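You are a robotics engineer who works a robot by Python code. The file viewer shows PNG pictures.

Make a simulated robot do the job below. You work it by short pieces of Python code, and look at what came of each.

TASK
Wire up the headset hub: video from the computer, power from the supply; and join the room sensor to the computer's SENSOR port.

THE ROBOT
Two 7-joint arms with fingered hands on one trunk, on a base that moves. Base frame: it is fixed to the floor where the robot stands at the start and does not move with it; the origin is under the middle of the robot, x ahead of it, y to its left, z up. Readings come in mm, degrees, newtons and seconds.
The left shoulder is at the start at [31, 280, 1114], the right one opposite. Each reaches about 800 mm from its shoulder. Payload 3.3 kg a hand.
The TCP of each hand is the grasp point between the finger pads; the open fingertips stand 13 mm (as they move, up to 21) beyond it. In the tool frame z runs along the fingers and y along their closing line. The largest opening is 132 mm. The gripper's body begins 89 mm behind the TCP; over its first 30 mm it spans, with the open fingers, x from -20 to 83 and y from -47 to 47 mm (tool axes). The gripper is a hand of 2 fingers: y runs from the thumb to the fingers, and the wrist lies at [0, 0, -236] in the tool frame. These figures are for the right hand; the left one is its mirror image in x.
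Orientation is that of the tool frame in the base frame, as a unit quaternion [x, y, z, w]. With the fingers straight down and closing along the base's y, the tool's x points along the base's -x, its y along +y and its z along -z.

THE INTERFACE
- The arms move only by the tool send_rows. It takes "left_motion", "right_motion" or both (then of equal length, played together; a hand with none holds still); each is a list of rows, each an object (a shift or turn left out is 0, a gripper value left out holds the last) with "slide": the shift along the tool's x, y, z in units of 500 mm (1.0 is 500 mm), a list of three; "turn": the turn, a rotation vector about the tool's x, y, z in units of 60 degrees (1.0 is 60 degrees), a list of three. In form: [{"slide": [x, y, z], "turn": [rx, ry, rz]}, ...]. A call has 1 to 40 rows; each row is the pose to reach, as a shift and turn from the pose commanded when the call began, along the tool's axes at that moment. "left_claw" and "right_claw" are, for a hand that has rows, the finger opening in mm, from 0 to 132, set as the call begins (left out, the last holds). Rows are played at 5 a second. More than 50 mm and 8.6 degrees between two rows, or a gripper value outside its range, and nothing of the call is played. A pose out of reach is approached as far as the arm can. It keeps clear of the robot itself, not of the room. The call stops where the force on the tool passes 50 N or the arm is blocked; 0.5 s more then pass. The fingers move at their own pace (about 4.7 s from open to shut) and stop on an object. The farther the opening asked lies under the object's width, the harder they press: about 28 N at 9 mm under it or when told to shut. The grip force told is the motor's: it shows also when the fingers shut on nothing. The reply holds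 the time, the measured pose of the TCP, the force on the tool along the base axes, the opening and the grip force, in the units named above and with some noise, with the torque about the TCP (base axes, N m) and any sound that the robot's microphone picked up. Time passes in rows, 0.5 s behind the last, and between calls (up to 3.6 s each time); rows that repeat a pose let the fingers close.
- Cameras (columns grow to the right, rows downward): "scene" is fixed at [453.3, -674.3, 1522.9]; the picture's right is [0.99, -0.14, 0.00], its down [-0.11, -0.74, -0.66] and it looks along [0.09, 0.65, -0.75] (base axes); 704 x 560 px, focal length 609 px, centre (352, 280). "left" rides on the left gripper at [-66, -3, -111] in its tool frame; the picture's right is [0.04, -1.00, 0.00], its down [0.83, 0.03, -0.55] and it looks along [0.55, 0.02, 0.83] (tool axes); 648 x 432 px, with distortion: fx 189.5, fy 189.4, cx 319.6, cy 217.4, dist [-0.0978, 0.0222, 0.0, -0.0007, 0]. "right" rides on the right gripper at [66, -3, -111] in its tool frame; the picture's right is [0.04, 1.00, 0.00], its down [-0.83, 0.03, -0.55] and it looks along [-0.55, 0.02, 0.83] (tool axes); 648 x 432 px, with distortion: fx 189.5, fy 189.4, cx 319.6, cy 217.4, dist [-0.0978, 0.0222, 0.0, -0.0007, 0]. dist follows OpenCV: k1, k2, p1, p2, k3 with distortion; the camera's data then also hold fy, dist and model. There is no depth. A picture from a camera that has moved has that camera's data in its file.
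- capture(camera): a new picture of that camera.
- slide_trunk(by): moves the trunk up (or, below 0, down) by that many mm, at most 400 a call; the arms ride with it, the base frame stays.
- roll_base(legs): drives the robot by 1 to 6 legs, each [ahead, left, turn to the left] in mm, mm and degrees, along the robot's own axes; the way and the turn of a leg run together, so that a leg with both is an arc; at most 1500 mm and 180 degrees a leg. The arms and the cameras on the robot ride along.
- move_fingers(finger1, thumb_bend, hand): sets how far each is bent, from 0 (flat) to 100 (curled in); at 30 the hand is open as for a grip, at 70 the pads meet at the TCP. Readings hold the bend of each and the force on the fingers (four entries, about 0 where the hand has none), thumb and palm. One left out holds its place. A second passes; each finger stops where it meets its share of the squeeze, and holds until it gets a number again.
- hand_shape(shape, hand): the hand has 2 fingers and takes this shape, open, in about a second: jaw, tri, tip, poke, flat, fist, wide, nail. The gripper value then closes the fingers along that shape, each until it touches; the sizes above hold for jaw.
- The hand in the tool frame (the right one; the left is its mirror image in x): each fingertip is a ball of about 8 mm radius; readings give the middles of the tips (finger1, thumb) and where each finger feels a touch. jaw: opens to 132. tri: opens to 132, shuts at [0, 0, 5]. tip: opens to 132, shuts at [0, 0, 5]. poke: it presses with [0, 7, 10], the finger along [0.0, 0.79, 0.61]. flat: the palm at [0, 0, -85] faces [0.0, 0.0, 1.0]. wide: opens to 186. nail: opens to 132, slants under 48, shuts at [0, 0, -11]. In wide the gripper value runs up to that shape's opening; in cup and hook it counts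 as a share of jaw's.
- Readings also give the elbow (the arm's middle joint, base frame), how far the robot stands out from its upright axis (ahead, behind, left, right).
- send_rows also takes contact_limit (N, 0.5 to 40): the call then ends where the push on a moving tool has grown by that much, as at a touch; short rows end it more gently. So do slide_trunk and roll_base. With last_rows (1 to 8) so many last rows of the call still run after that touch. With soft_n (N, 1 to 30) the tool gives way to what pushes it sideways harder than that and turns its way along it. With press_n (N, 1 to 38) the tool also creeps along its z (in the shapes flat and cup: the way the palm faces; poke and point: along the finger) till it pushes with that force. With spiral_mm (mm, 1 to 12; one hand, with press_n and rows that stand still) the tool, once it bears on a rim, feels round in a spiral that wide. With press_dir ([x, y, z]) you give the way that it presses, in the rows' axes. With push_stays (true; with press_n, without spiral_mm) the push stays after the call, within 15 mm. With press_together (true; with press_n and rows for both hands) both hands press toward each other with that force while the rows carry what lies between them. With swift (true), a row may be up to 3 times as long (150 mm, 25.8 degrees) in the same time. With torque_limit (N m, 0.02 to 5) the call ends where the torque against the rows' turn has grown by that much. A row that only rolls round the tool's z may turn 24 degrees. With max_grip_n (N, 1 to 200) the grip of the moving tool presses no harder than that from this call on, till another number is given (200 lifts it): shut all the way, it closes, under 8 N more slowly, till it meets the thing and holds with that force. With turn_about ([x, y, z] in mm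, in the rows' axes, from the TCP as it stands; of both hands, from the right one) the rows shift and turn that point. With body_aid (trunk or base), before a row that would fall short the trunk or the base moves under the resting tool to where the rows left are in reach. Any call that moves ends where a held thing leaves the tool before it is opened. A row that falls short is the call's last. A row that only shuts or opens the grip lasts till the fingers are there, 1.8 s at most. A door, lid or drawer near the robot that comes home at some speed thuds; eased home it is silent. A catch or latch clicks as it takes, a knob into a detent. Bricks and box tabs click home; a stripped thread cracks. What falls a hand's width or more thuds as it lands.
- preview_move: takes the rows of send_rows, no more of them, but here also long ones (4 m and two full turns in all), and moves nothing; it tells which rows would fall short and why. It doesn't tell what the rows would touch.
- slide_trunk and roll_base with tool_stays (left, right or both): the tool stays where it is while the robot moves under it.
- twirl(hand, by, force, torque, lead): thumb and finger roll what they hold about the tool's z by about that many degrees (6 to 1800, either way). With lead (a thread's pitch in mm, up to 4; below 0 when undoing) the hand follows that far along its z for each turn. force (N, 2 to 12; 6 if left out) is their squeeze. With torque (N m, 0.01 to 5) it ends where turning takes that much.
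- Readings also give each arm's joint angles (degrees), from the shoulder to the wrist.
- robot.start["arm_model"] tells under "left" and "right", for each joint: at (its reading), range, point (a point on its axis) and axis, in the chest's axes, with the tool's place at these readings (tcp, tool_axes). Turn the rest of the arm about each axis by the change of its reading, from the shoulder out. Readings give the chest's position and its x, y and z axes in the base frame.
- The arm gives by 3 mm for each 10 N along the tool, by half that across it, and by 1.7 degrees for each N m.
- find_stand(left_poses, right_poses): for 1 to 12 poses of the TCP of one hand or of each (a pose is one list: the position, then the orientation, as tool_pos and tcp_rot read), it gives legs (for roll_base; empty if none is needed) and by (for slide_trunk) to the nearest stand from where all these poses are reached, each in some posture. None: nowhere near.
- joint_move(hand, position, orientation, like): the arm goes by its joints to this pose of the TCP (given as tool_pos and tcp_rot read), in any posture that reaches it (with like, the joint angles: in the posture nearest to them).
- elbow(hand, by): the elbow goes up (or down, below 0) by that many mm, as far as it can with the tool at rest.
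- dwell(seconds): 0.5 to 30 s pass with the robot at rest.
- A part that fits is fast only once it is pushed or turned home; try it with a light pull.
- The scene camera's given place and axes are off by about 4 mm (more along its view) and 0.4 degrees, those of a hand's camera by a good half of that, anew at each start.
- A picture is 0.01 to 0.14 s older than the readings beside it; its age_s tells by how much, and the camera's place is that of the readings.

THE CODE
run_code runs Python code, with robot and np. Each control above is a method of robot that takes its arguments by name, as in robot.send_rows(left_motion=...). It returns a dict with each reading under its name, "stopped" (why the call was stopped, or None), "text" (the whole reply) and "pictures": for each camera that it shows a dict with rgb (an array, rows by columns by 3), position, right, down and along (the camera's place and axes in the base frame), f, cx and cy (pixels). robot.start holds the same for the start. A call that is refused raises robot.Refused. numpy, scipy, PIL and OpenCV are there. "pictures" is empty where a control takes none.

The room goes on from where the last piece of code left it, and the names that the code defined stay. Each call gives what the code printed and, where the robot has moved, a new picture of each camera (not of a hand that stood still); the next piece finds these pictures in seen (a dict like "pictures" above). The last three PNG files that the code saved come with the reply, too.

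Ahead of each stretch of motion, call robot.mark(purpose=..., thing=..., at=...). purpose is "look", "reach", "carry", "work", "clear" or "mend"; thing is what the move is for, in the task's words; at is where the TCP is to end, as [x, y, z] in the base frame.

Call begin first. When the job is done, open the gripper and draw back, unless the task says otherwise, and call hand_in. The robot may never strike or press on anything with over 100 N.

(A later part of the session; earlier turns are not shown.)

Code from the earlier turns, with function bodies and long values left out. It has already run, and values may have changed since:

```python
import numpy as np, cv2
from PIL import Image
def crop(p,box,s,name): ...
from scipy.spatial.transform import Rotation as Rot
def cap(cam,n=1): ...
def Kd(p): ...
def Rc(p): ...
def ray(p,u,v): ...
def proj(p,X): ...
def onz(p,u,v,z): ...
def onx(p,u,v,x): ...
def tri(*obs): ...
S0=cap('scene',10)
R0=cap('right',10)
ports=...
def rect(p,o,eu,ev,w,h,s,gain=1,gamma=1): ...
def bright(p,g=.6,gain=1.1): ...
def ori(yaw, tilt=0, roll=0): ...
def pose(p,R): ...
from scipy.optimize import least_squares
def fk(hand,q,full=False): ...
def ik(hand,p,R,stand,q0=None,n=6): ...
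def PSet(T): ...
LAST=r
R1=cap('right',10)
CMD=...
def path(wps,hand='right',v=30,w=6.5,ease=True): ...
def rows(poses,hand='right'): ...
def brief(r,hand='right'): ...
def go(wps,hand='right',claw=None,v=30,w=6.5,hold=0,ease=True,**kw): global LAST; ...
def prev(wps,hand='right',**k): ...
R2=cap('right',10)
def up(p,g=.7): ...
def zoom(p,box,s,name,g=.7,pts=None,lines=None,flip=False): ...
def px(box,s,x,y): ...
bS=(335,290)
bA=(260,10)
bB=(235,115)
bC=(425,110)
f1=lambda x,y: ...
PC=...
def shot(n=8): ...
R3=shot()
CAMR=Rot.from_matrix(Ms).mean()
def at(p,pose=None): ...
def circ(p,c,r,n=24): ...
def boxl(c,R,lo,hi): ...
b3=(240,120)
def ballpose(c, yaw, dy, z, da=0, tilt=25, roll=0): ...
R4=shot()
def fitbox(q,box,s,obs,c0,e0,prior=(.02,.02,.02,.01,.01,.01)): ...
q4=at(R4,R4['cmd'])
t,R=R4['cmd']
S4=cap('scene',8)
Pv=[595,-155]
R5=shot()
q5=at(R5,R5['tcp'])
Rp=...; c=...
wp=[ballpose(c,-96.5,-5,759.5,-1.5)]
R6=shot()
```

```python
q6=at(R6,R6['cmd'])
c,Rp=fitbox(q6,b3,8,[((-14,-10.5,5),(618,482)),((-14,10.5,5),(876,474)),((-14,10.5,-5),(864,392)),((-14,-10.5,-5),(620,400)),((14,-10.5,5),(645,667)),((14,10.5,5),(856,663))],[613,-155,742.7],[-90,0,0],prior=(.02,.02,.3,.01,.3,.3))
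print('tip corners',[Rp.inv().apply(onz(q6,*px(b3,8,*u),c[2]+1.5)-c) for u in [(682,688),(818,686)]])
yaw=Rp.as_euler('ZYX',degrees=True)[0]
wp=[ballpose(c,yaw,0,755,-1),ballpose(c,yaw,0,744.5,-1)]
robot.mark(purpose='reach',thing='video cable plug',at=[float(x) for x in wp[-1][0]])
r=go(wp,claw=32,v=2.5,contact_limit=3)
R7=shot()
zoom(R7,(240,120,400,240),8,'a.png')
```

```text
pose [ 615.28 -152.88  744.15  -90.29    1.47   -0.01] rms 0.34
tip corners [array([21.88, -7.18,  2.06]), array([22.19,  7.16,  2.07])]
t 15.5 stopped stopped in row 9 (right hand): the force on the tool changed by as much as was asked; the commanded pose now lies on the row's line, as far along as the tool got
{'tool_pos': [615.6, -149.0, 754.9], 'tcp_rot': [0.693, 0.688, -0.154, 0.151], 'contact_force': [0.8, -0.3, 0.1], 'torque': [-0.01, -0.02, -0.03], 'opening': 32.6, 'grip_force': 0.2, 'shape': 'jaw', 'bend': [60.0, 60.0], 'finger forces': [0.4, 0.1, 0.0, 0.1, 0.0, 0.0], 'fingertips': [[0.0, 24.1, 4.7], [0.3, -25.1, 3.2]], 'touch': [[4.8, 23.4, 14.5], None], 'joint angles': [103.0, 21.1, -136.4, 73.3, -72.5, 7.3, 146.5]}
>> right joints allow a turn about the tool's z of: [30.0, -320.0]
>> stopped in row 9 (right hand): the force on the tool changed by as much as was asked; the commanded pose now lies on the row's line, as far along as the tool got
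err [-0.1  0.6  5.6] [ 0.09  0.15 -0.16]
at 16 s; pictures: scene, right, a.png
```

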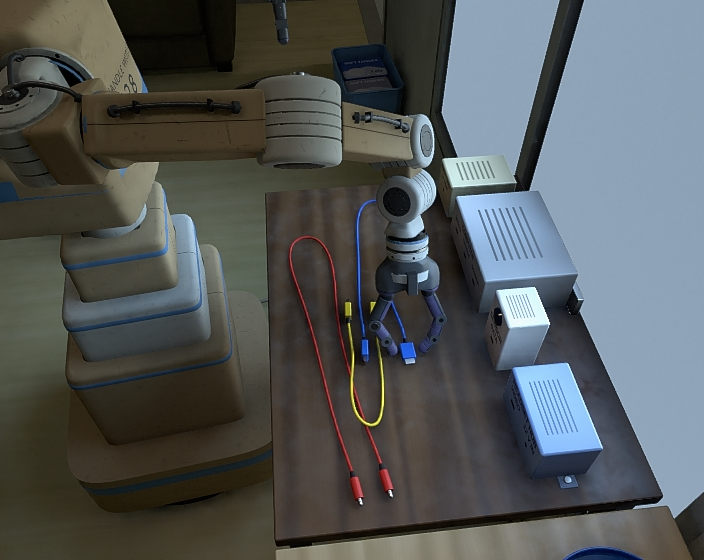

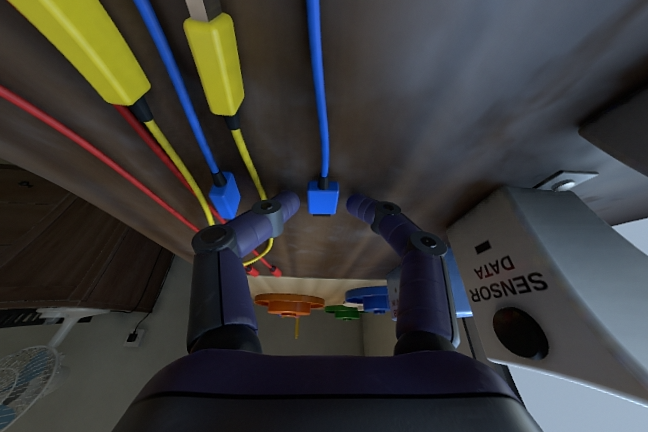

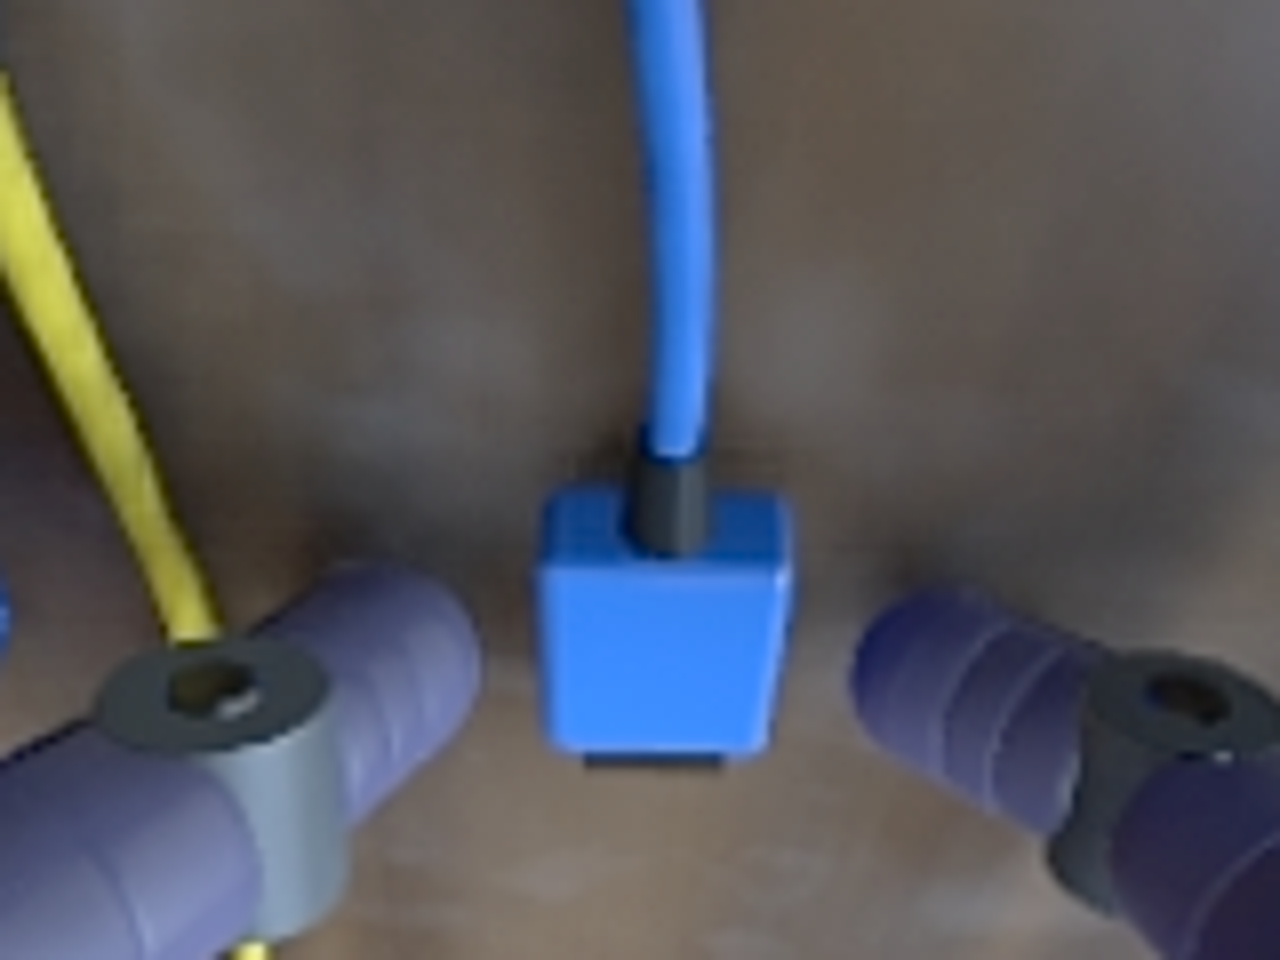

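```python
CMD['right']=(np.array([615.7,-149.6,754.8]),wp[-1][1])
DN=[float(np.sin(np.radians(25))),0,float(np.cos(np.radians(25)))]
robot.mark(purpose='reach',thing='video cable plug',at=[615.7,-149.6,754.5])
r=go([],hold=6,claw=0,press_n=4,press_dir=DN,max_grip_n=20)
R8=shot()
zoom(R8,(240,120,400,240),8,'a.png')
```

```text
t 18.1 stopped None
{'tool_pos': [614.9, -150.3, 754.6], 'tcp_rot': [0.693, 0.688, -0.156, 0.15], 'contact_force': [-0.6, -0.6, 2.6], 'mean force': [-0.85, -0.76, 4.1], 'torque': [-0.02, 0.07, -0.01], 'opening': 18.5, 'grip_force': 20.4, 'shape': 'jaw', 'bend': [66.0, 64.0], 'finger forces': [16.9, 0.0, 0.1, 0.0, 18.7, 0.0], 'fingertips': [[-0.4, 15.4, 5.1], [-0.1, -17.5, 3.1]], 'touch': [[0.2, 10.3, 3.8], [0.5, -11.0, 4.0]], 'joint angles': [102.7, 20.8, -136.5, 72.6, -72.6, 7.6, 146.1]}
>> right joints allow a turn about the tool's z of: [30.0, -320.0]
err [-0.8 -0.7 -0.2] [ 0.01  0.39 -0.21]
at 18 s; pictures: scene, right, a.png
```

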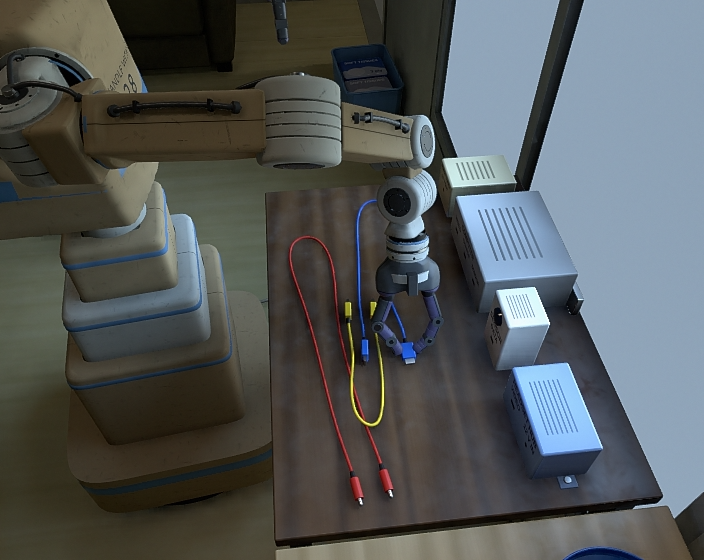

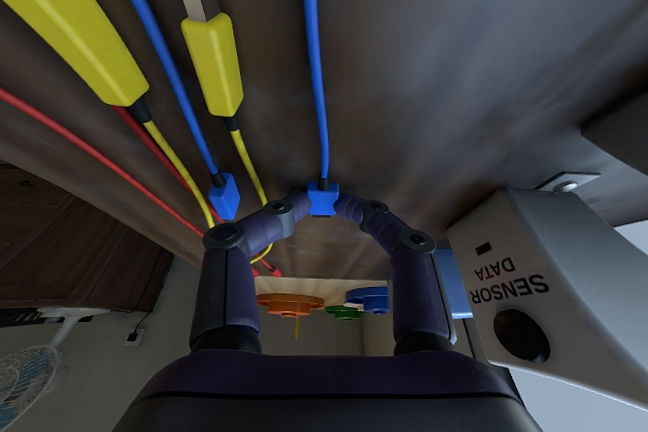

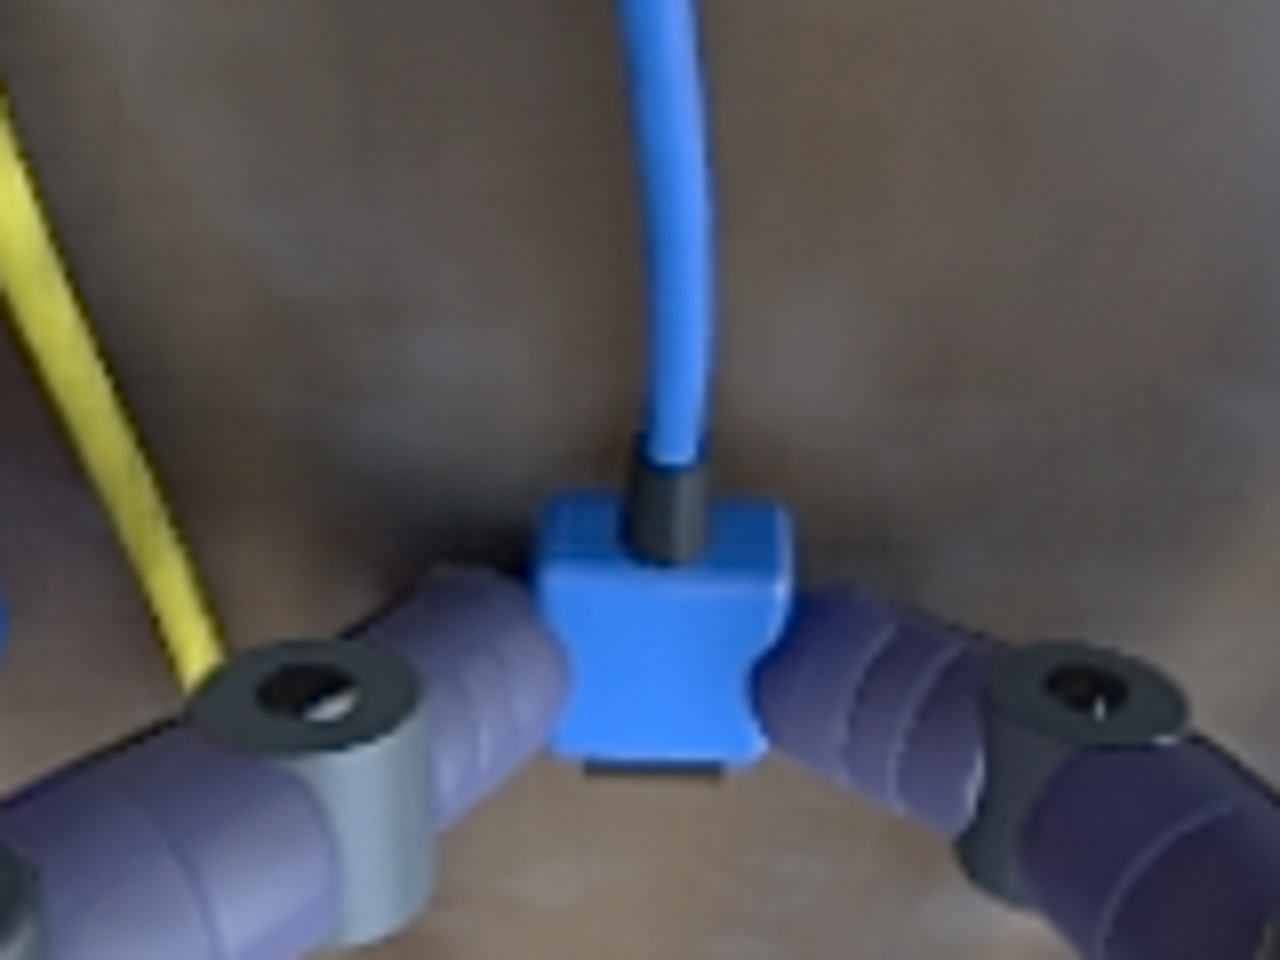

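```python
q2=at(R2,R2['cmd'])
for k,(cs,a) in PC.items(): print(k,np.mean([onz(q2,*px(bC,7,*x),772.3) for x in cs],0))
print([onz(q2,*px(bC,7,*u),739.7) for u in [(560,255),(910,92),(50,505)]])
CMD['right']=(np.array([615.4,-149.9,753.8]),wp[-1][1])
wp=[([625,-146,785],ori(-85,25)),([672,-70,808],ori(-40,25)),([690,30,798],ori(-8,25)),([695,71,783],ori(-2,25))]
prev(wp)
robot.mark(purpose='carry',thing='video cable plug to the computer VIDEO port',at=[695,71,783])
r=go(wp,v=16,w=6)
R9=shot()
zoom(R9,(260,160,390,260),10,'a.png')
```

```text
c3 [748.35  72.17 772.3 ]
c2 [746.72  10.08 772.3 ]
c1 [744.55 -51.77 772.3 ]
[array([746.97,  24.51, 739.7 ]), array([748.22,  63.25, 739.7 ]), array([747.09, -58.02, 739.7 ])]
every row is in reach
right fingertips at the last pose, as now bent (base frame): [[697.0, 86.0, 779.0], [696.0, 54.0, 779.0]]
t 23.2 stopped None
{'tool_pos': [693.8, 71.2, 783.4], 'tcp_rot': [0.019, 0.976, -0.002, 0.217], 'contact_force': [-0.1, -0.6, 0.0], 'torque': [-0.01, 0.02, 0.01], 'opening': 14.1, 'grip_force': 9.3, 'shape': 'jaw', 'bend': [71.0, 65.0], 'finger forces': [5.4, 0.0, 0.0, 0.1, 7.7, 0.0], 'fingertips': [[-0.5, 8.7, 2.8], [-0.3, -15.6, 4.0]], 'touch': [[0.7, 4.0, 5.8], [-0.7, -15.5, 12.8]], 'joint angles': [103.3, 15.4, -121.6, 82.3, -56.0, -10.9, 75.4]}
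>> right joints allow a turn about the tool's z of: [110.0, -260.0]
err [-1.2  0.2  0.4] [ 0.25 -0.07 -0.18]
at 23 s; pictures: scene, right, a.png
```

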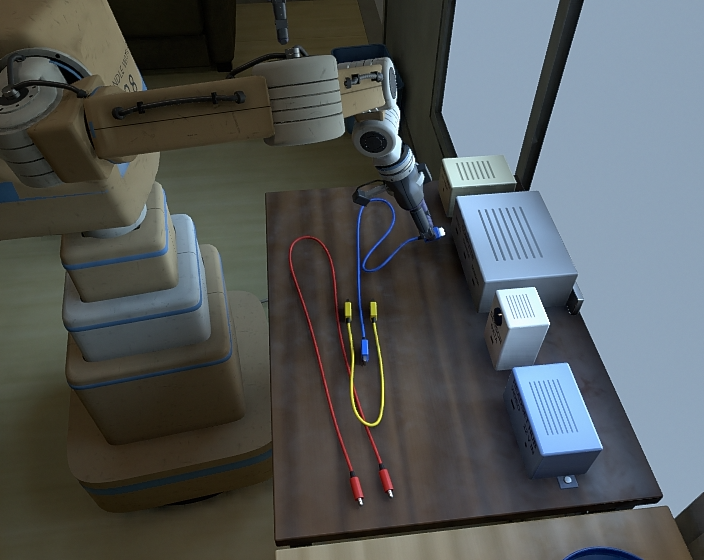

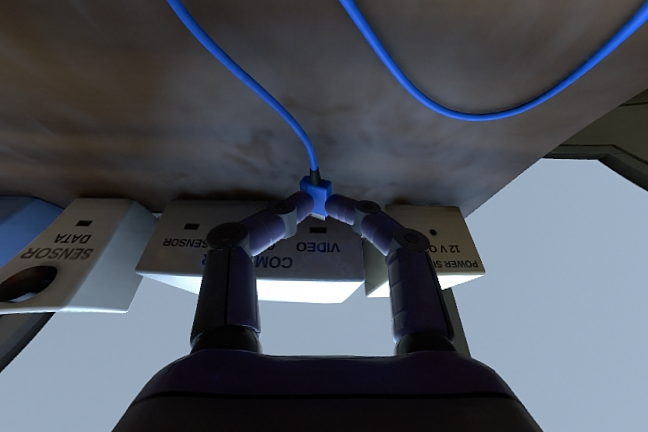

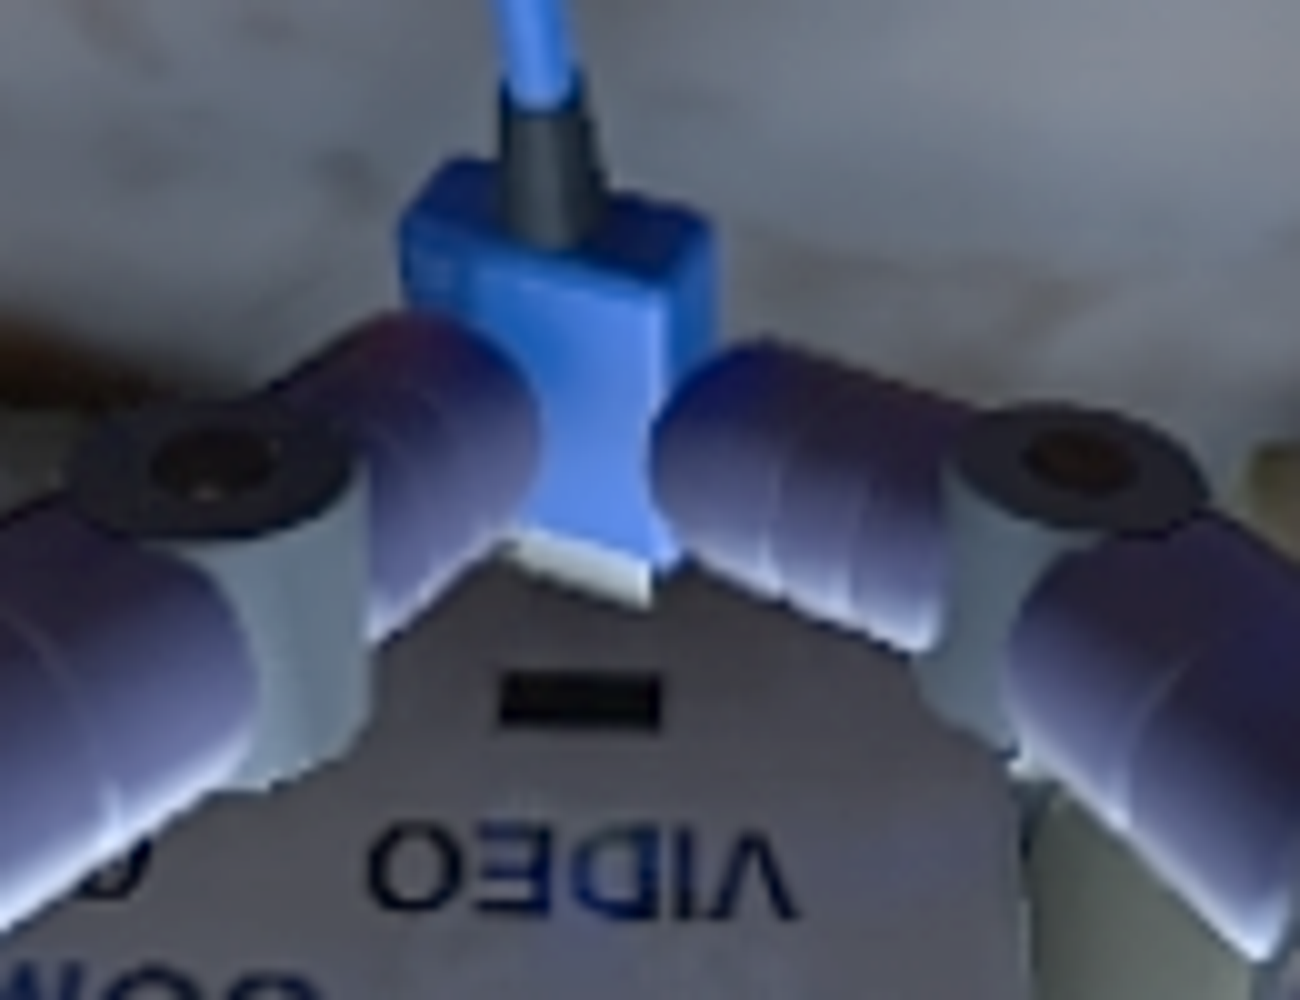

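```python
q9=at(R9,R9['cmd']);b9=(260,160)
c,Rp=fitbox(q9,b9,10,[((-14,-10.5,5),(393,225)),((-14,10.5,5),(664,296)),((-14,10.5,-5),(722,218)),((-14,-10.5,-5),(455,150)),((14,10.5,5),(655,572)),((22.5,7,1.5),(648,610)),((22.5,-7,1.5),(503,562))],[697,68,772],[-2,-5,20],prior=(.05,.02,.05,.01,.01,.01))
t,R=R9['cmd']
for x in LAST['right_fingertips']+LAST['right_touch']: print(Rp.inv().apply(t+R.apply(x)-c))
cs=PC['c3'][0];uv2=proj(q2,np.mean([onx(q2,*px(bC,7,*x),748) for x in cs],0))[0]
print(tri((q2,*uv2),(q9,*px(b9,10,581,701))))
print([onx(q9,*px(b9,10,*u),748) for u in [(581,701),(499,671),(663,674),(662,732),(498,729)]])
zoom(q9,(280,165,360,245),13,'a.png',lines=boxl(c,Rp,(-14,-10.5,-5),(14,10.5,5))+boxl(c,Rp,(14,-7,-2.2),(23,7,2.2)))
S9=cap('scene',8);zoom(S9,(400,205,470,260),16,'b.png')
L9=cap('left',4);zoom(L9,(324,0,648,216),3,'c.png')
```

```text
pose [703.99  65.59 767.45   2.29 -11.61  24.11] rms 0.43
[-3.69 18.9   7.17]
[-5.38 -3.59 16.3 ]
[-4.5  13.33  6.24]
[-2.96 -7.24  8.66]
(array([735.1,  66.9, 779.9]), [0.2, 0.2])
[array([748.  ,  66.56, 772.79]), array([748.  ,  58.64, 769.68]), array([748.  ,  74.33, 769.74]), array([748.  ,  74.24, 775.95]), array([748.  ,  58.83, 775.9 ])]
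at 23 s; pictures: a.png, b.png, c.png
```

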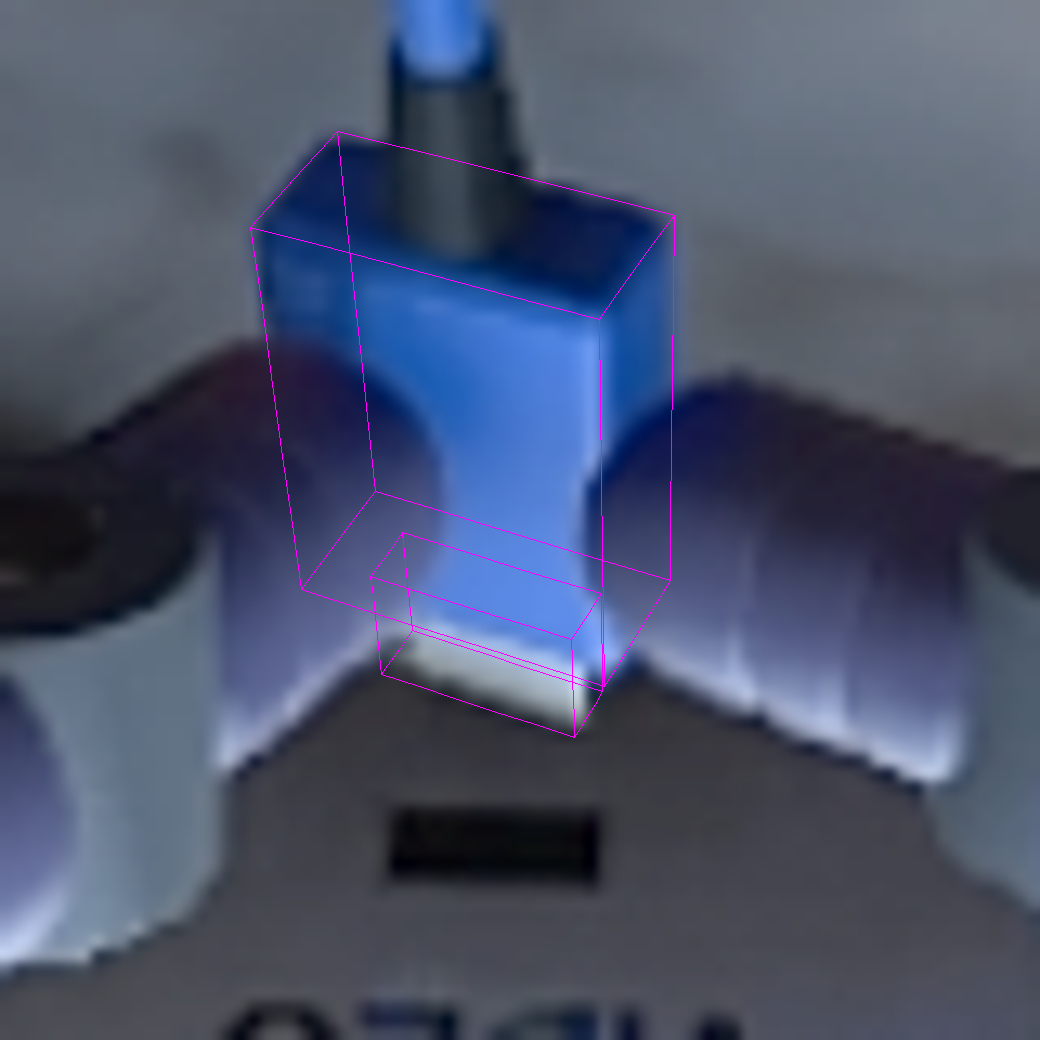

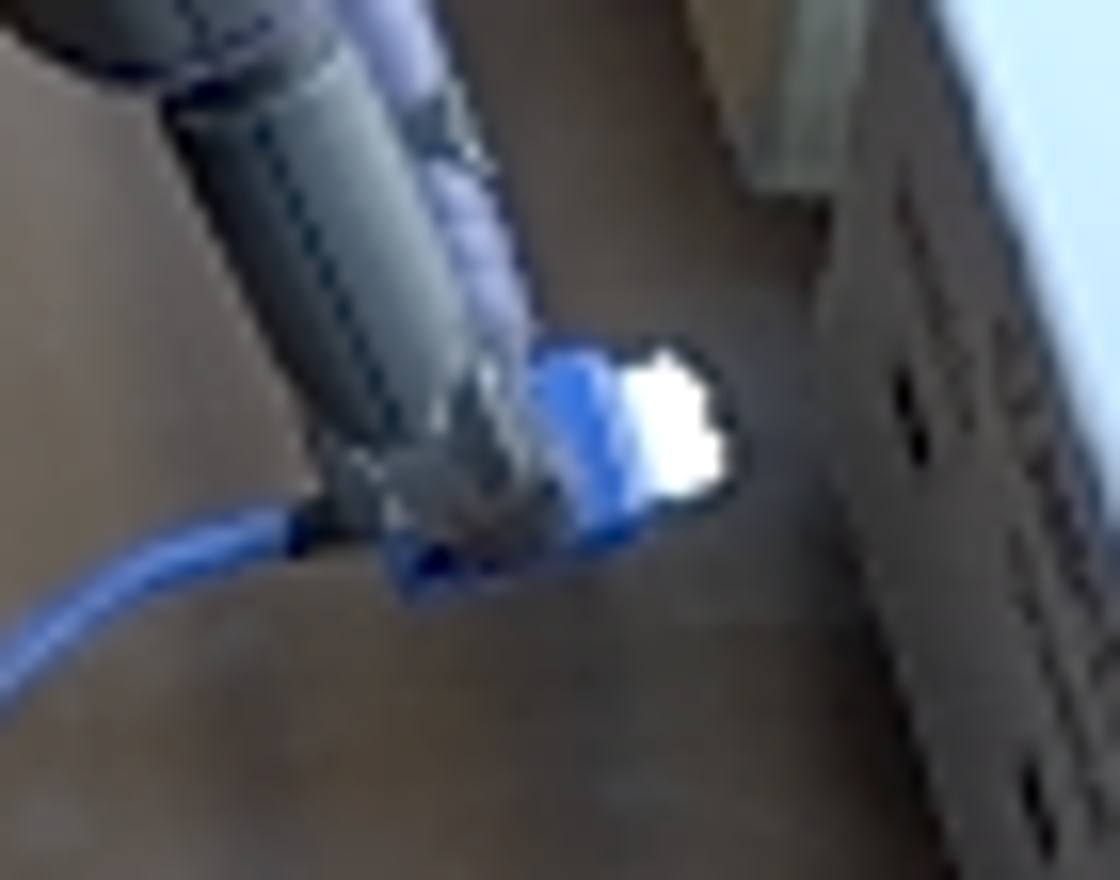

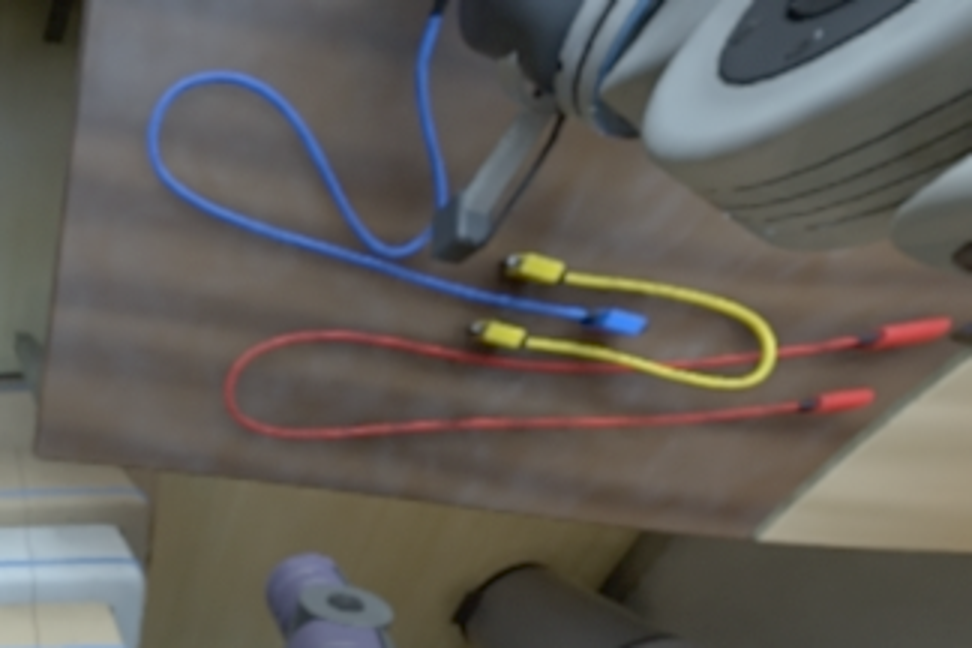

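```python
PW={'sup':[752,185,772.5],'c3':[748,68,772.5],'c2':[746,7,772.5],'c1':[744,-54,772.5],'sens':[741,-170,772.5],'hubV':[737,-281,772.5],'hub12':[735,-342,772.5]}
R1['cmd']=(np.array([465.3,-8.3,1089]),ori(5.7));R0['cmd']=(np.array([314.4,-261.9,1089.3]),ori(0));R7['cmd']=(np.array([615.6,-149.3,754.9]),R7['cmd'][1])
def darkc(p,uv,rad,show=None):
    g=p['rgb'].astype(float).mean(2);u,v=uv
    s=8;x0=int(round(u))-rad;y0=int(round(v))-rad
    if x0<0 or y0<0 or x0+2*rad+1>g.shape[1] or y0+2*rad+1>g.shape[0]: return None
    w=cv2.resize(g[y0:y0+2*rad+1,x0:x0+2*rad+1],None,fx=s,fy=s,interpolation=cv2.INTER_LINEAR)
    yy,xx=np.mgrid[:w.shape[0],:w.shape[1]];d=np.hypot(xx-(u-x0+.5)*s,yy-(v-y0+.5)*s)
    i=np.unravel_index(np.argmin(np.where(d<max(2.5,rad*.3)*s,w,999)),w.shape)
    th=(w[i]+np.percentile(w[d<rad*s],65))/2
    n,l=cv2.connectedComponents((w<th).astype(np.uint8));m=l==l[i]
    out=(x0+(xx[m].mean()+.5)/s-.5,y0+(yy[m].mean()+.5)/s-.5)
    if show is not None:
        im=cv2.cvtColor(np.clip(w/w.max()*255,0,255).astype(np.uint8),cv2.COLOR_GRAY2RGB);cs,_=cv2.findContours(m.astype(np.uint8),0,1);cv2.drawContours(im,cs,-1,(255,0,0),1);show.append(cv2.resize(im,(150,150)))
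    return out
IM={'R0':R0,'R1':R1,'R2':R2,'R3':R3,'R4':R4,'R6':R6,'R7':R7,'R9':R9}
want={'R0':dict(c3=5,c2=5,c1=5,sens=5,hubV=5,hub12=4),'R1':dict(sup=4,c3=5,c2=5,c1=5,sens=5),'R2':dict(c3=30,c2=14,c1=10,sens=7,hubV=5,hub12=4),'R3':dict(sens=13),'R4':dict(sens=13),'R6':dict(sens=13),'R7':dict(sens=13),'R9':dict(sens=12,c1=12,c3=11,sup=8)}
OBS=[];sh=[]
for n,d in want.items():
    q=at(IM[n],IM[n]['cmd'])
    for k,rad in d.items():
        X=np.array(PW[k],float)+([-1,5,-6] if n=='R0' else [0,0,-4] if n=='R1' else 0)
        uv=proj(q,X)[0];o=darkc(q,uv,rad,sh);print(n,k,uv,np.array(o)-uv);OBS.append((n,k,o))
while len(sh)%9: sh.append(sh[0]*0)
Image.fromarray(np.vstack([np.hstack(sh[i:i+9]) for i in range(0,len(sh),9)])).save('a.png')
zoom(R3,(120,0,290,125),8,'b.png');zoom(R7,(150,0,280,140),8,'c.png')
```

```text
R0 c3 [410.96 270.61] [-0.76 -0.18]
R0 c2 [394.45 270.16] [-0.89  0.21]
R0 c1 [377.47 269.62] [-0.84  0.33]
R0 sens [344.07 268.51] [-1.17  0.24]
R0 hubV [311.22 266.89] [-1.15  0.46]
R0 hub12 [292.98 265.91] [-1.39  0.64]
R1 sup [370.67 242.3 ] [-1.68 -1.61]
R1 c3 [332.89 237.26] [-0.18 -1.09]
R1 c2 [312.36 234.49] [-0.26 -0.81]
R1 c1 [291.45 231.62] [-0.39 -0.77]
R1 sens [251.1  226.19] [-0.53 -0.52]
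R2 c3 [592.36 138.96] [10.86 -4.02]
R2 c2 [500.47 175.1 ] [ 3.49 -1.32]
R2 c1 [441.9  199.08] [ 2.04 -0.63]
R2 sens [363.95 230.6 ] [ 0.22 -0.11]
R2 hubV [315.37 249.32] [-0.03  0.18]
R2 hub12 [295.85 256.77] [0.34 0.  ]
R3 sens [498.57 212.56] [2.51 0.93]
R4 sens [492.03 230.06] [0.13 1.77]
R6 sens [499.   226.37] [2.53 0.71]
R7 sens [480.41 245.73] [2.1  1.17]
R9 sens [ 88.83 221.4 ] [-5.06  1.48]
R9 c1 [194.06 225.02] [-2.89  1.13]
R9 c3 [319.12 229.35] [-1.54  0.18]
R9 sup [436.23 232.6 ] [-3.65 -0.68]
at 23 s; pictures: a.png, b.png, c.png
```

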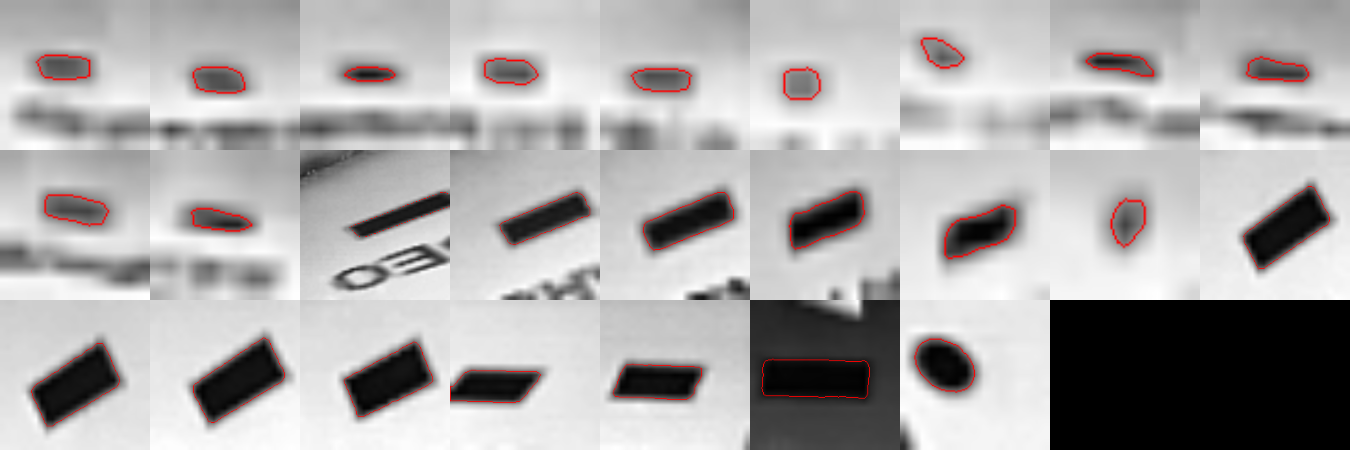

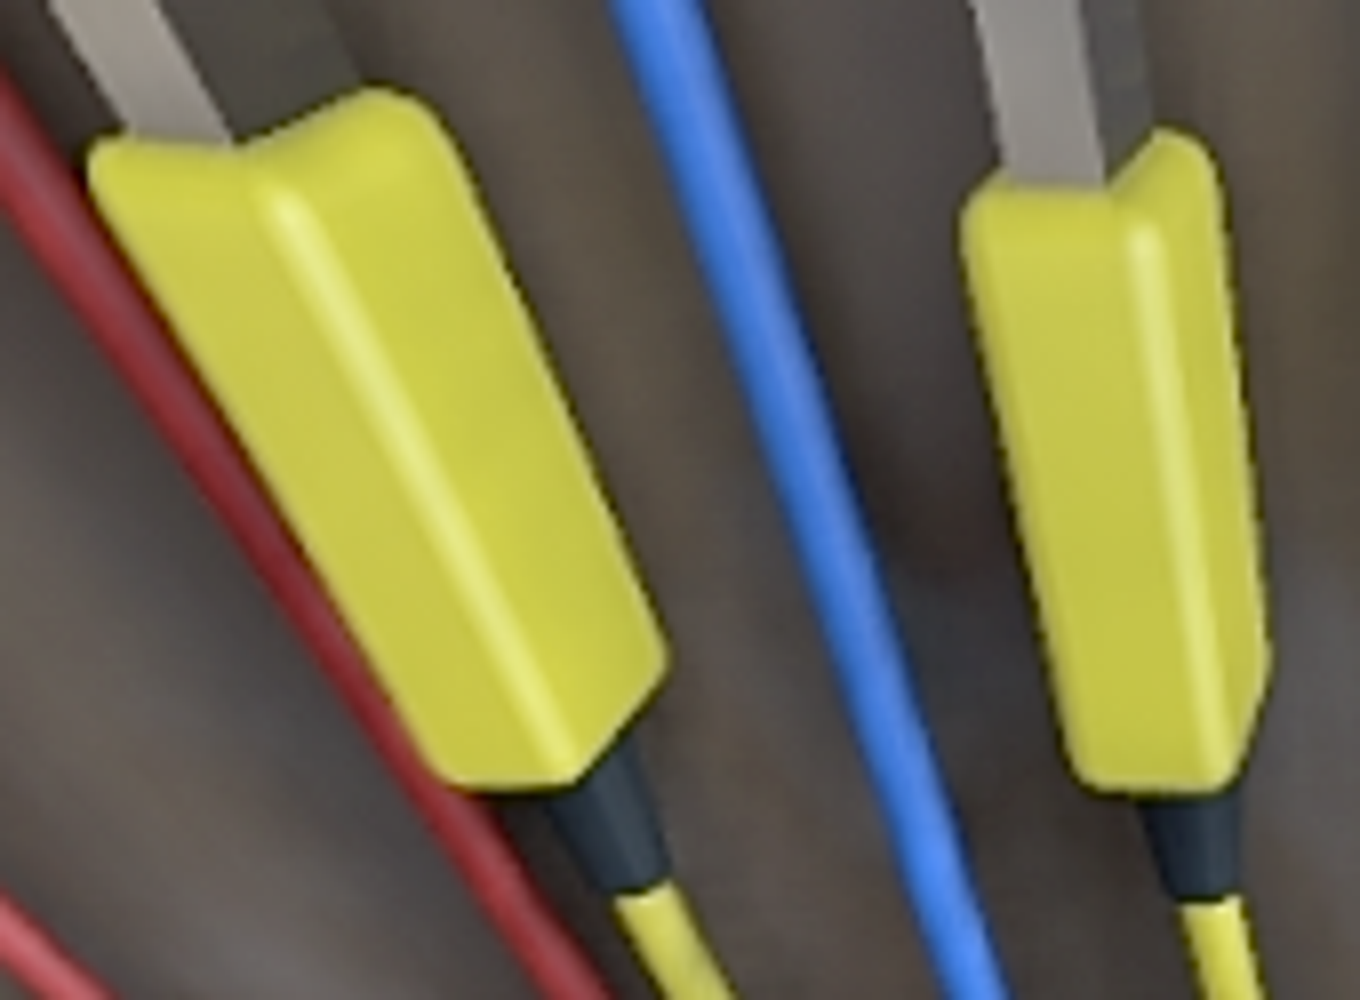

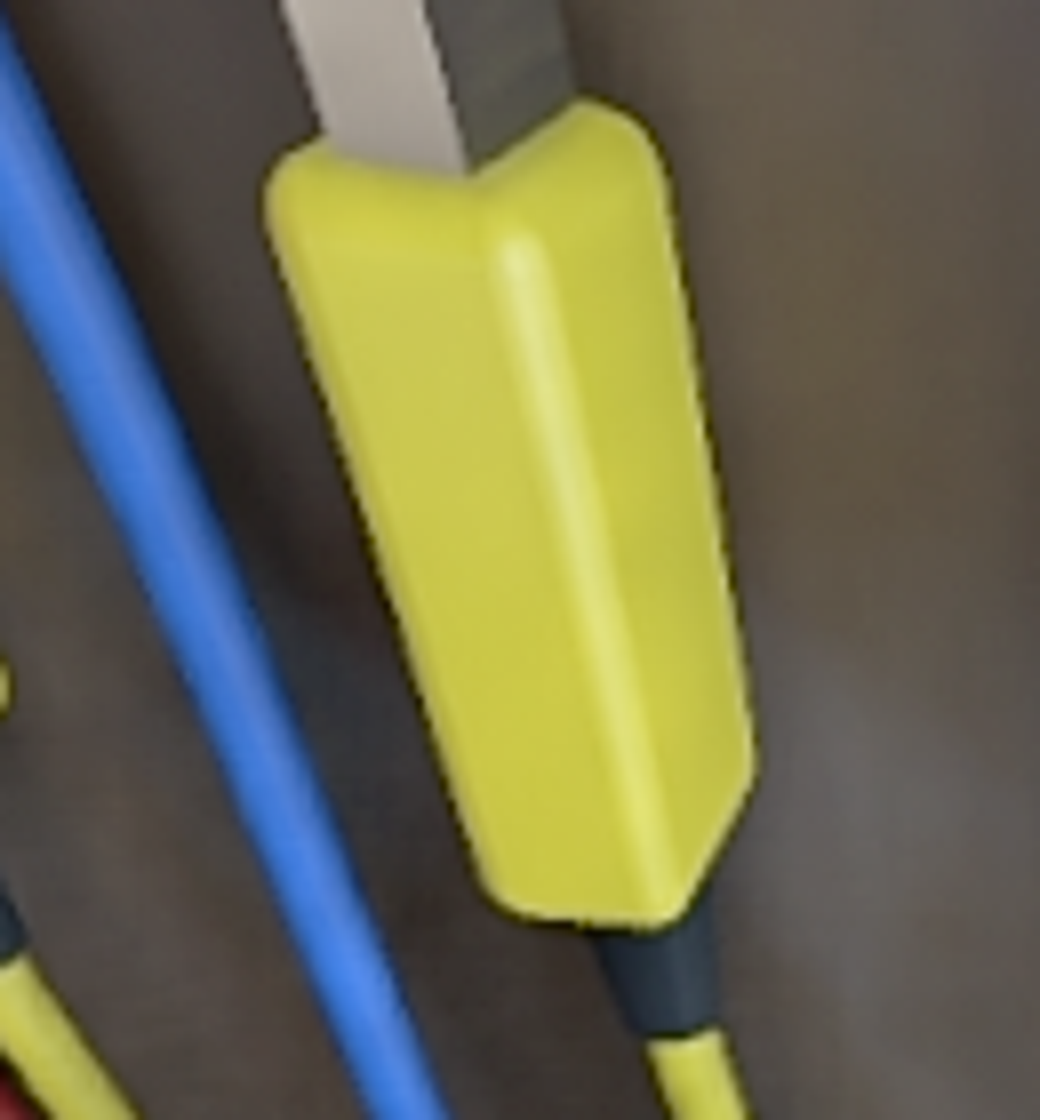

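```python
OBS=[(n,k,darkc(IM[n],o,want[n][k]+2)) if (n,k) in [('R2','c3'),('R9','sens')] else (n,k,o) for n,k,o in OBS]
OBS=[(n,k,tuple(uv2)) if (n,k)==('R2','c3') else (n,k,o) for n,k,o in OBS]
EX=[('R2','y1j',px(bA,10,143,700)),('R2','y2j',px(bA,10,513,1068)),('R2','b1j',px(bB,14,567,135)),('R2','b2j',px(bB,14,1010,508)),
('R3','y1j',px((120,0),8,642,885)),('R3','y2j',px((120,0),8,1210,897)),('R3','b1j',px(b3,8,98,272)),('R3','b2j',px(b3,8,577,292)),('R7','y2j',px((150,0),8,682,1030))]
SO=[(k,(v[0][0]-.5,v[0][1]-.5)) for k,v in ports.items()]+[('sup',(443,189))]+[(k,px(bS,12,*u)) for k,u in dict(y1j=(160,400),y2j=(472,395),b1j=(343,572),b2j=(655,568)).items()]
P0=dict(PW,y1j=[532,-90,747],y2j=[573,-94,747],b1j=[552,-126,749],b2j=[592,-130,749])
names=list(P0);ims=list(IM)
TIP=[([0,28.4,5.2],px((260,170),11,1135,383)),([0,-29.2,4.5],px((260,170),11,235,352))]
CAMR0=CAMR
def BA(fs):
    def un(x):
        return x[:3],x[3:6],x[6:12],x[12],dict(zip(ims,x[13:13+6*len(ims)].reshape(-1,6))),dict(zip(names,x[13+6*len(ims):].reshape(-1,3)))
    def mk(p,t,R,dt,dr,s):
        q=dict(p);M=(R*CAMR0*Rot.from_rotvec(np.radians(dr))).as_matrix();q['position']=t+R.apply(np.array([66.,-3,-111.3])+dt);q['right'],q['down'],q['along']=M.T;q['f']=p['f']*(1+s);q['fy']=p['fy']*(1+s);return q
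    def f(x):
        dt,dr,sc,s,dp,X=un(x);res=[dt/2.5,dr/.3,sc[:3]/5,sc[3:]/.4,[s/fs]];Q={}
        for n in ims:
            t,R=IM[n]['cmd'];Q[n]=mk(IM[n],t+dp[n][:3],Rot.from_rotvec(np.radians(dp[n][3:]))*R,dt,dr,s);res+=[dp[n][:3]/(np.array([3,3,1]) if n=='R0' else .6),dp[n][3:]/.15]
        q=mk(R3,np.zeros(3),Rot.identity(),dt,dr,s)
        for a,u in TIP: res.append((proj(q,a)[0]-u)/.7)
        zs=np.array([X[k][2] for k in PW]);res.append((zs-zs.mean())/.3)
        for n,k,o in OBS: res.append((proj(Q[n],X[k])[0]-o)/.3)
        for n,k,o in EX: res.append((proj(Q[n],X[k])[0]-o)/.8)
        qs=dict(S0);M=Rot.from_rotvec(np.radians(sc[3:])).as_matrix()@Rc(S0);qs['right'],qs['down'],qs['along']=M.T;qs['position']=S0['position']+sc[:3]
        f.qs=qs
        for k,o in SO: res.append((proj(qs,X[k])[0]-o)/.6)
        return np.concatenate(res)
    o=least_squares(f,np.r_[np.zeros(13+6*len(ims)),np.array([P0[k] for k in names],float).ravel()])
    dt,dr,sc,s,dp,X=un(o.x);f(o.x);print('cost',o.cost,'dt',dt,'dr',dr,'scene',sc,'s',s)
    for n in ims: print(n,dp[n])
    for k in names: print(k,X[k])
    return dt,dr,s,X,f.qs
B1=BA(1e-4);B2=BA(.02)
```

```text
cost 13.28534205750418 dt [-1.53 -1.35  1.81] dr [-0.46 -0.05  0.12] scene [ 1.72  2.81 -4.31 -0.14 -0.27  0.25] s -3.006156981896402e-06
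R0 [-0.65  0.67  0.41  0.03 -0.06  0.04]
R1 [ 0.07  0.19  0.23  0.06 -0.09  0.05]
R2 [ 0.47 -0.18 -0.63 -0.    0.03 -0.13]
R3 [-0.25 -0.25 -0.09  0.01  0.06  0.01]
R4 [ 0.56  0.47  0.14 -0.01 -0.01  0.07]
R6 [-0.24 -0.34  0.2  -0.   -0.03 -0.05]
R7 [-0.43 -0.22  0.26  0.01 -0.01 -0.02]
R9 [-0.19  0.26 -0.2   0.06  0.01 -0.04]
sup [747.44 177.43 774.49]
c3 [744.65  67.29 774.5 ]
c2 [743.64   7.13 774.43]
c1 [742.   -53.23 774.46]
sens [ 739.19 -169.08  774.37]
hubV [ 735.81 -279.31  774.56]
hub12 [ 734.4  -339.95  774.46]
y1j [532.21 -91.72 749.24]
y2j [572.44 -96.48 749.31]
b1j [ 551.96 -123.06  750.91]
b2j [ 591.85 -127.76  751.08]
cost 12.682647017971378 dt [-1.96 -1.39  2.3 ] dr [-0.43 -0.04  0.13] scene [ 1.25  1.44 -3.25 -0.13 -0.28  0.24] s -0.003997830424174896
R0 [-0.39  0.28  0.24  0.01 -0.03  0.03]
R1 [ 0.15  0.2   0.2   0.06 -0.11  0.05]
R2 [ 0.31 -0.28 -0.53  0.01  0.03 -0.12]
R3 [-0.25 -0.27 -0.09  0.01  0.06  0.01]
R4 [ 0.59  0.49  0.14 -0.01 -0.01  0.08]
R6 [-0.22 -0.32  0.2  -0.   -0.03 -0.05]
R7 [-0.44 -0.19  0.24  0.01 -0.01 -0.02]
R9 [-0.13  0.33 -0.2   0.06  0.01 -0.02]
sup [747.82 177.81 774.34]
c3 [745.02  67.29 774.33]
c2 [743.97   7.23 774.29]
c1 [742.21 -53.29 774.36]
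sens [ 739.5  -169.44  774.21]
hubV [ 736.03 -279.93  774.42]
hub12 [ 734.57 -340.73  774.32]
y1j [532.07 -91.95 749.05]
y2j [572.36 -96.73 749.11]
b1j [ 551.83 -123.32  750.69]
b2j [ 591.79 -128.03  750.85]
at 23 s; pictures: none, as the robot has not moved
```

```python
dt,dr,_,PX,QS=B1
CAMT=np.array([66.,-3,-111.3])+dt;CAMR=CAMR0*Rot.from_rotvec(np.radians(dr))
def sc(p):
    q=dict(p)
    for k in ('position','right','down','along'): q[k]=QS[k]
    return q
q6=at(R6,R6['cmd']);q3=at(R3,R3['cmd']);q7=at(R7,R7['cmd'])
b=[onz(q6,*px(b3,8,*u),740) for u in [(620,398),(864,392)]];print(b)
def ony(p,u,v,y):
    o,r=ray(p,u,v); return o+r*(y-o[1])/r[1]
tp=[ony(q6,*px(b3,8,*u),b[0][1]) for u in [(618,482),(876,474)]];print(tp)
print([onz(q6,*px(b3,8,*u),750) for u in [(618,482),(876,474),(645,667),(856,663)]])
print('on edge',[onz(q3,*px(b3,8,*u),761.5) for u in [(522,650),(618,650),(627,458),(512,458)]],[onz(q3,*px(b3,8,*u),740) for u in [(522,308),(638,310)]])
print('yellow',[onz(q3,*px((120,0),8,*u),758) for u in [(955,185),(1125,190),(1235,795),(1075,795),(1003,170),(1105,185)]],onz(q3,*px((120,0),8,1272,680),740))
q9=at(R9,R9['cmd'])
c,Rp=fitbox(q9,b9,10,[((-14,-10.5,4.7),(393,225)),((-14,10.5,4.7),(664,296)),((-14,10.5,-4.7),(722,218)),((-14,-10.5,-4.7),(455,150)),((14,10.5,4.7),(655,572)),((22.5,7,1.5),(648,610)),((22.5,-7,1.5),(503,562))],[697,68,772],[-2,-5,20],prior=(.05,.02,.05,.01,.01,.01))
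t,R=R9['cmd']
for x in LAST['right_fingertips']+LAST['right_touch']: print(Rp.inv().apply(t+R.apply(x)-c))
s9=sc(S9)
print('junction',tri((q9,*px(b9,10,540,95)),(s9,*px((400,205),16,290,535))),'tip',tri((q9,*px(b9,10,576,586)),(s9,*px((400,205),16,700,415))))
```

```text
[array([ 604.95, -139.16,  740.  ]), array([ 626.06, -139.7 ,  740.  ])]
[array([ 605.01, -139.16,  749.79]), array([ 626.37, -139.16,  750.04])]
[array([ 605.04, -138.94,  750.  ]), array([ 626.37, -139.21,  750.  ]), array([ 605.22, -165.45,  750.  ]), array([ 625.77, -165.93,  750.  ])]
on edge [array([ 583.11, -163.81,  761.5 ]), array([ 592.71, -164.3 ,  761.5 ]), array([ 595.78, -136.92,  761.5 ]), array([ 586.04, -136.37,  761.5 ])] [array([ 585.28, -138.82,  740.  ]), array([ 596.15, -139.71,  740.  ])]
yellow [array([573.04, -56.85, 758.  ]), array([580.79, -57.74, 758.  ]), array([578.68, -85.5 , 758.  ]), array([569.03, -84.59, 758.  ]), array([575.45, -56.56, 758.  ]), array([579.93, -57.49, 758.  ])] [578.06 -86.45 740.  ]
pose [705.15  66.   767.05   2.28 -11.62  24.66] rms 0.43
[-4.77 18.89  7.71]
[-6.46 -3.51 17.05]
[-5.58 13.32  6.83]
[-4.04 -7.22  9.44]
junction (array([676.2,  64.7, 766.7]), [0.6, 0.6]) tip (array([721.1,  66.8, 776.6]), [0.1, 0.1])
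at 23 s; pictures: none, as the robot has not moved
```

```python
RF=Rot.from_euler('z',-1.5,degrees=True);AX=RF.apply([1,0,0])
def inhand(c,Rp,pose):
    t,R=pose;return R.inv().apply(np.array(c)-t),R.inv()*Rp
def place(G,port,gap,half=23,off=(0,0)):
    R=RF*G[1].inv();c=PX[port]+RF.apply([-(half+gap),off[0],off[1]]);return (c-R.apply(G[0]),R)
G=inhand([700,65.9,770.3],Rot.from_euler('ZYX',[2.3,-11.3,24.7],degrees=True),R9['cmd'])
w=place(G,'c3',10);print(w[0],w[1].as_matrix())
prev([w,place(G,'c3',-12)])
robot.mark(purpose='mend',thing='video cable plug (level it before the computer VIDEO port)',at=[float(x) for x in w[0]])
r=go([w],v=8,w=4)
R10=shot();S10=cap('scene',8)
q=at(R10,R10['cmd']);t,R=R10['cmd']
def plugl(G,pose,W=10.5,w=7,L=9):
    t,R=pose;c=t+R.apply(G[0]);Rp=R*G[1];return boxl(c,Rp,(-14,-W,-5),(14,W,5))+boxl(c,Rp,(14,-w,-2.2),(14+L,w,2.2))
zoom(q,(280,165,360,245),13,'a.png',lines=plugl(G,R10['cmd']),pts=[PX['c3']])
zoom(q,(280,165,360,245),13,'b.png',g=.55)
zoom(sc(S10),(410,205,480,260),16,'c.png',lines=plugl(G,R10['cmd']),pts=[PX['c3']])
```

```text
[709.72  78.62 784.45] [[-0.97  0.1   0.22]
 [-0.01  0.9  -0.44]
 [-0.24 -0.43 -0.87]]
right hand would fall short: row 5, 6 (row 5: the arm can't take that pose from this posture; short by 8.0 mm and 7.0 degrees; another posture of the arm reaches the last pose; with body_aid the robot looks for a place from which the rows are in reach)
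right fingertips at the last pose, as now bent (base frame): [[733.0, 85.0, 777.0], [731.0, 63.0, 786.0]]
t 25.7 stopped None
{'tool_pos': [705.3, 77.2, 785.4], 'tcp_rot': [0.023, 0.975, -0.168, 0.147], 'contact_force': [0.8, -0.4, -0.2], 'torque': [0.02, 0.01, 0.02], 'opening': 14.2, 'grip_force': 8.4, 'shape': 'jaw', 'bend': [70.0, 65.0], 'finger forces': [5.2, 0.1, 0.0, 0.1, 7.3, 0.1], 'fingertips': [[-0.5, 8.7, 2.8], [-0.3, -15.6, 4.0]], 'touch': [[0.4, 4.3, 5.7], [-0.8, -15.1, 13.2]], 'joint angles': [95.5, -15.6, -136.0, 32.2, -72.6, 15.0, 60.5]}
>> right hand out of reach, approached as far as the arm can: row 7 (row 7: the arm can't take that pose from this posture; short by 2.0 mm and 5.0 degrees)
>> right joints allow a turn about the tool's z of: [30.0, -240.0]
err [-4.4 -1.4  1. ] [ 6.51 -2.92  1.37]
at 26 s; pictures: scene, right, a.png, b.png, c.png
```

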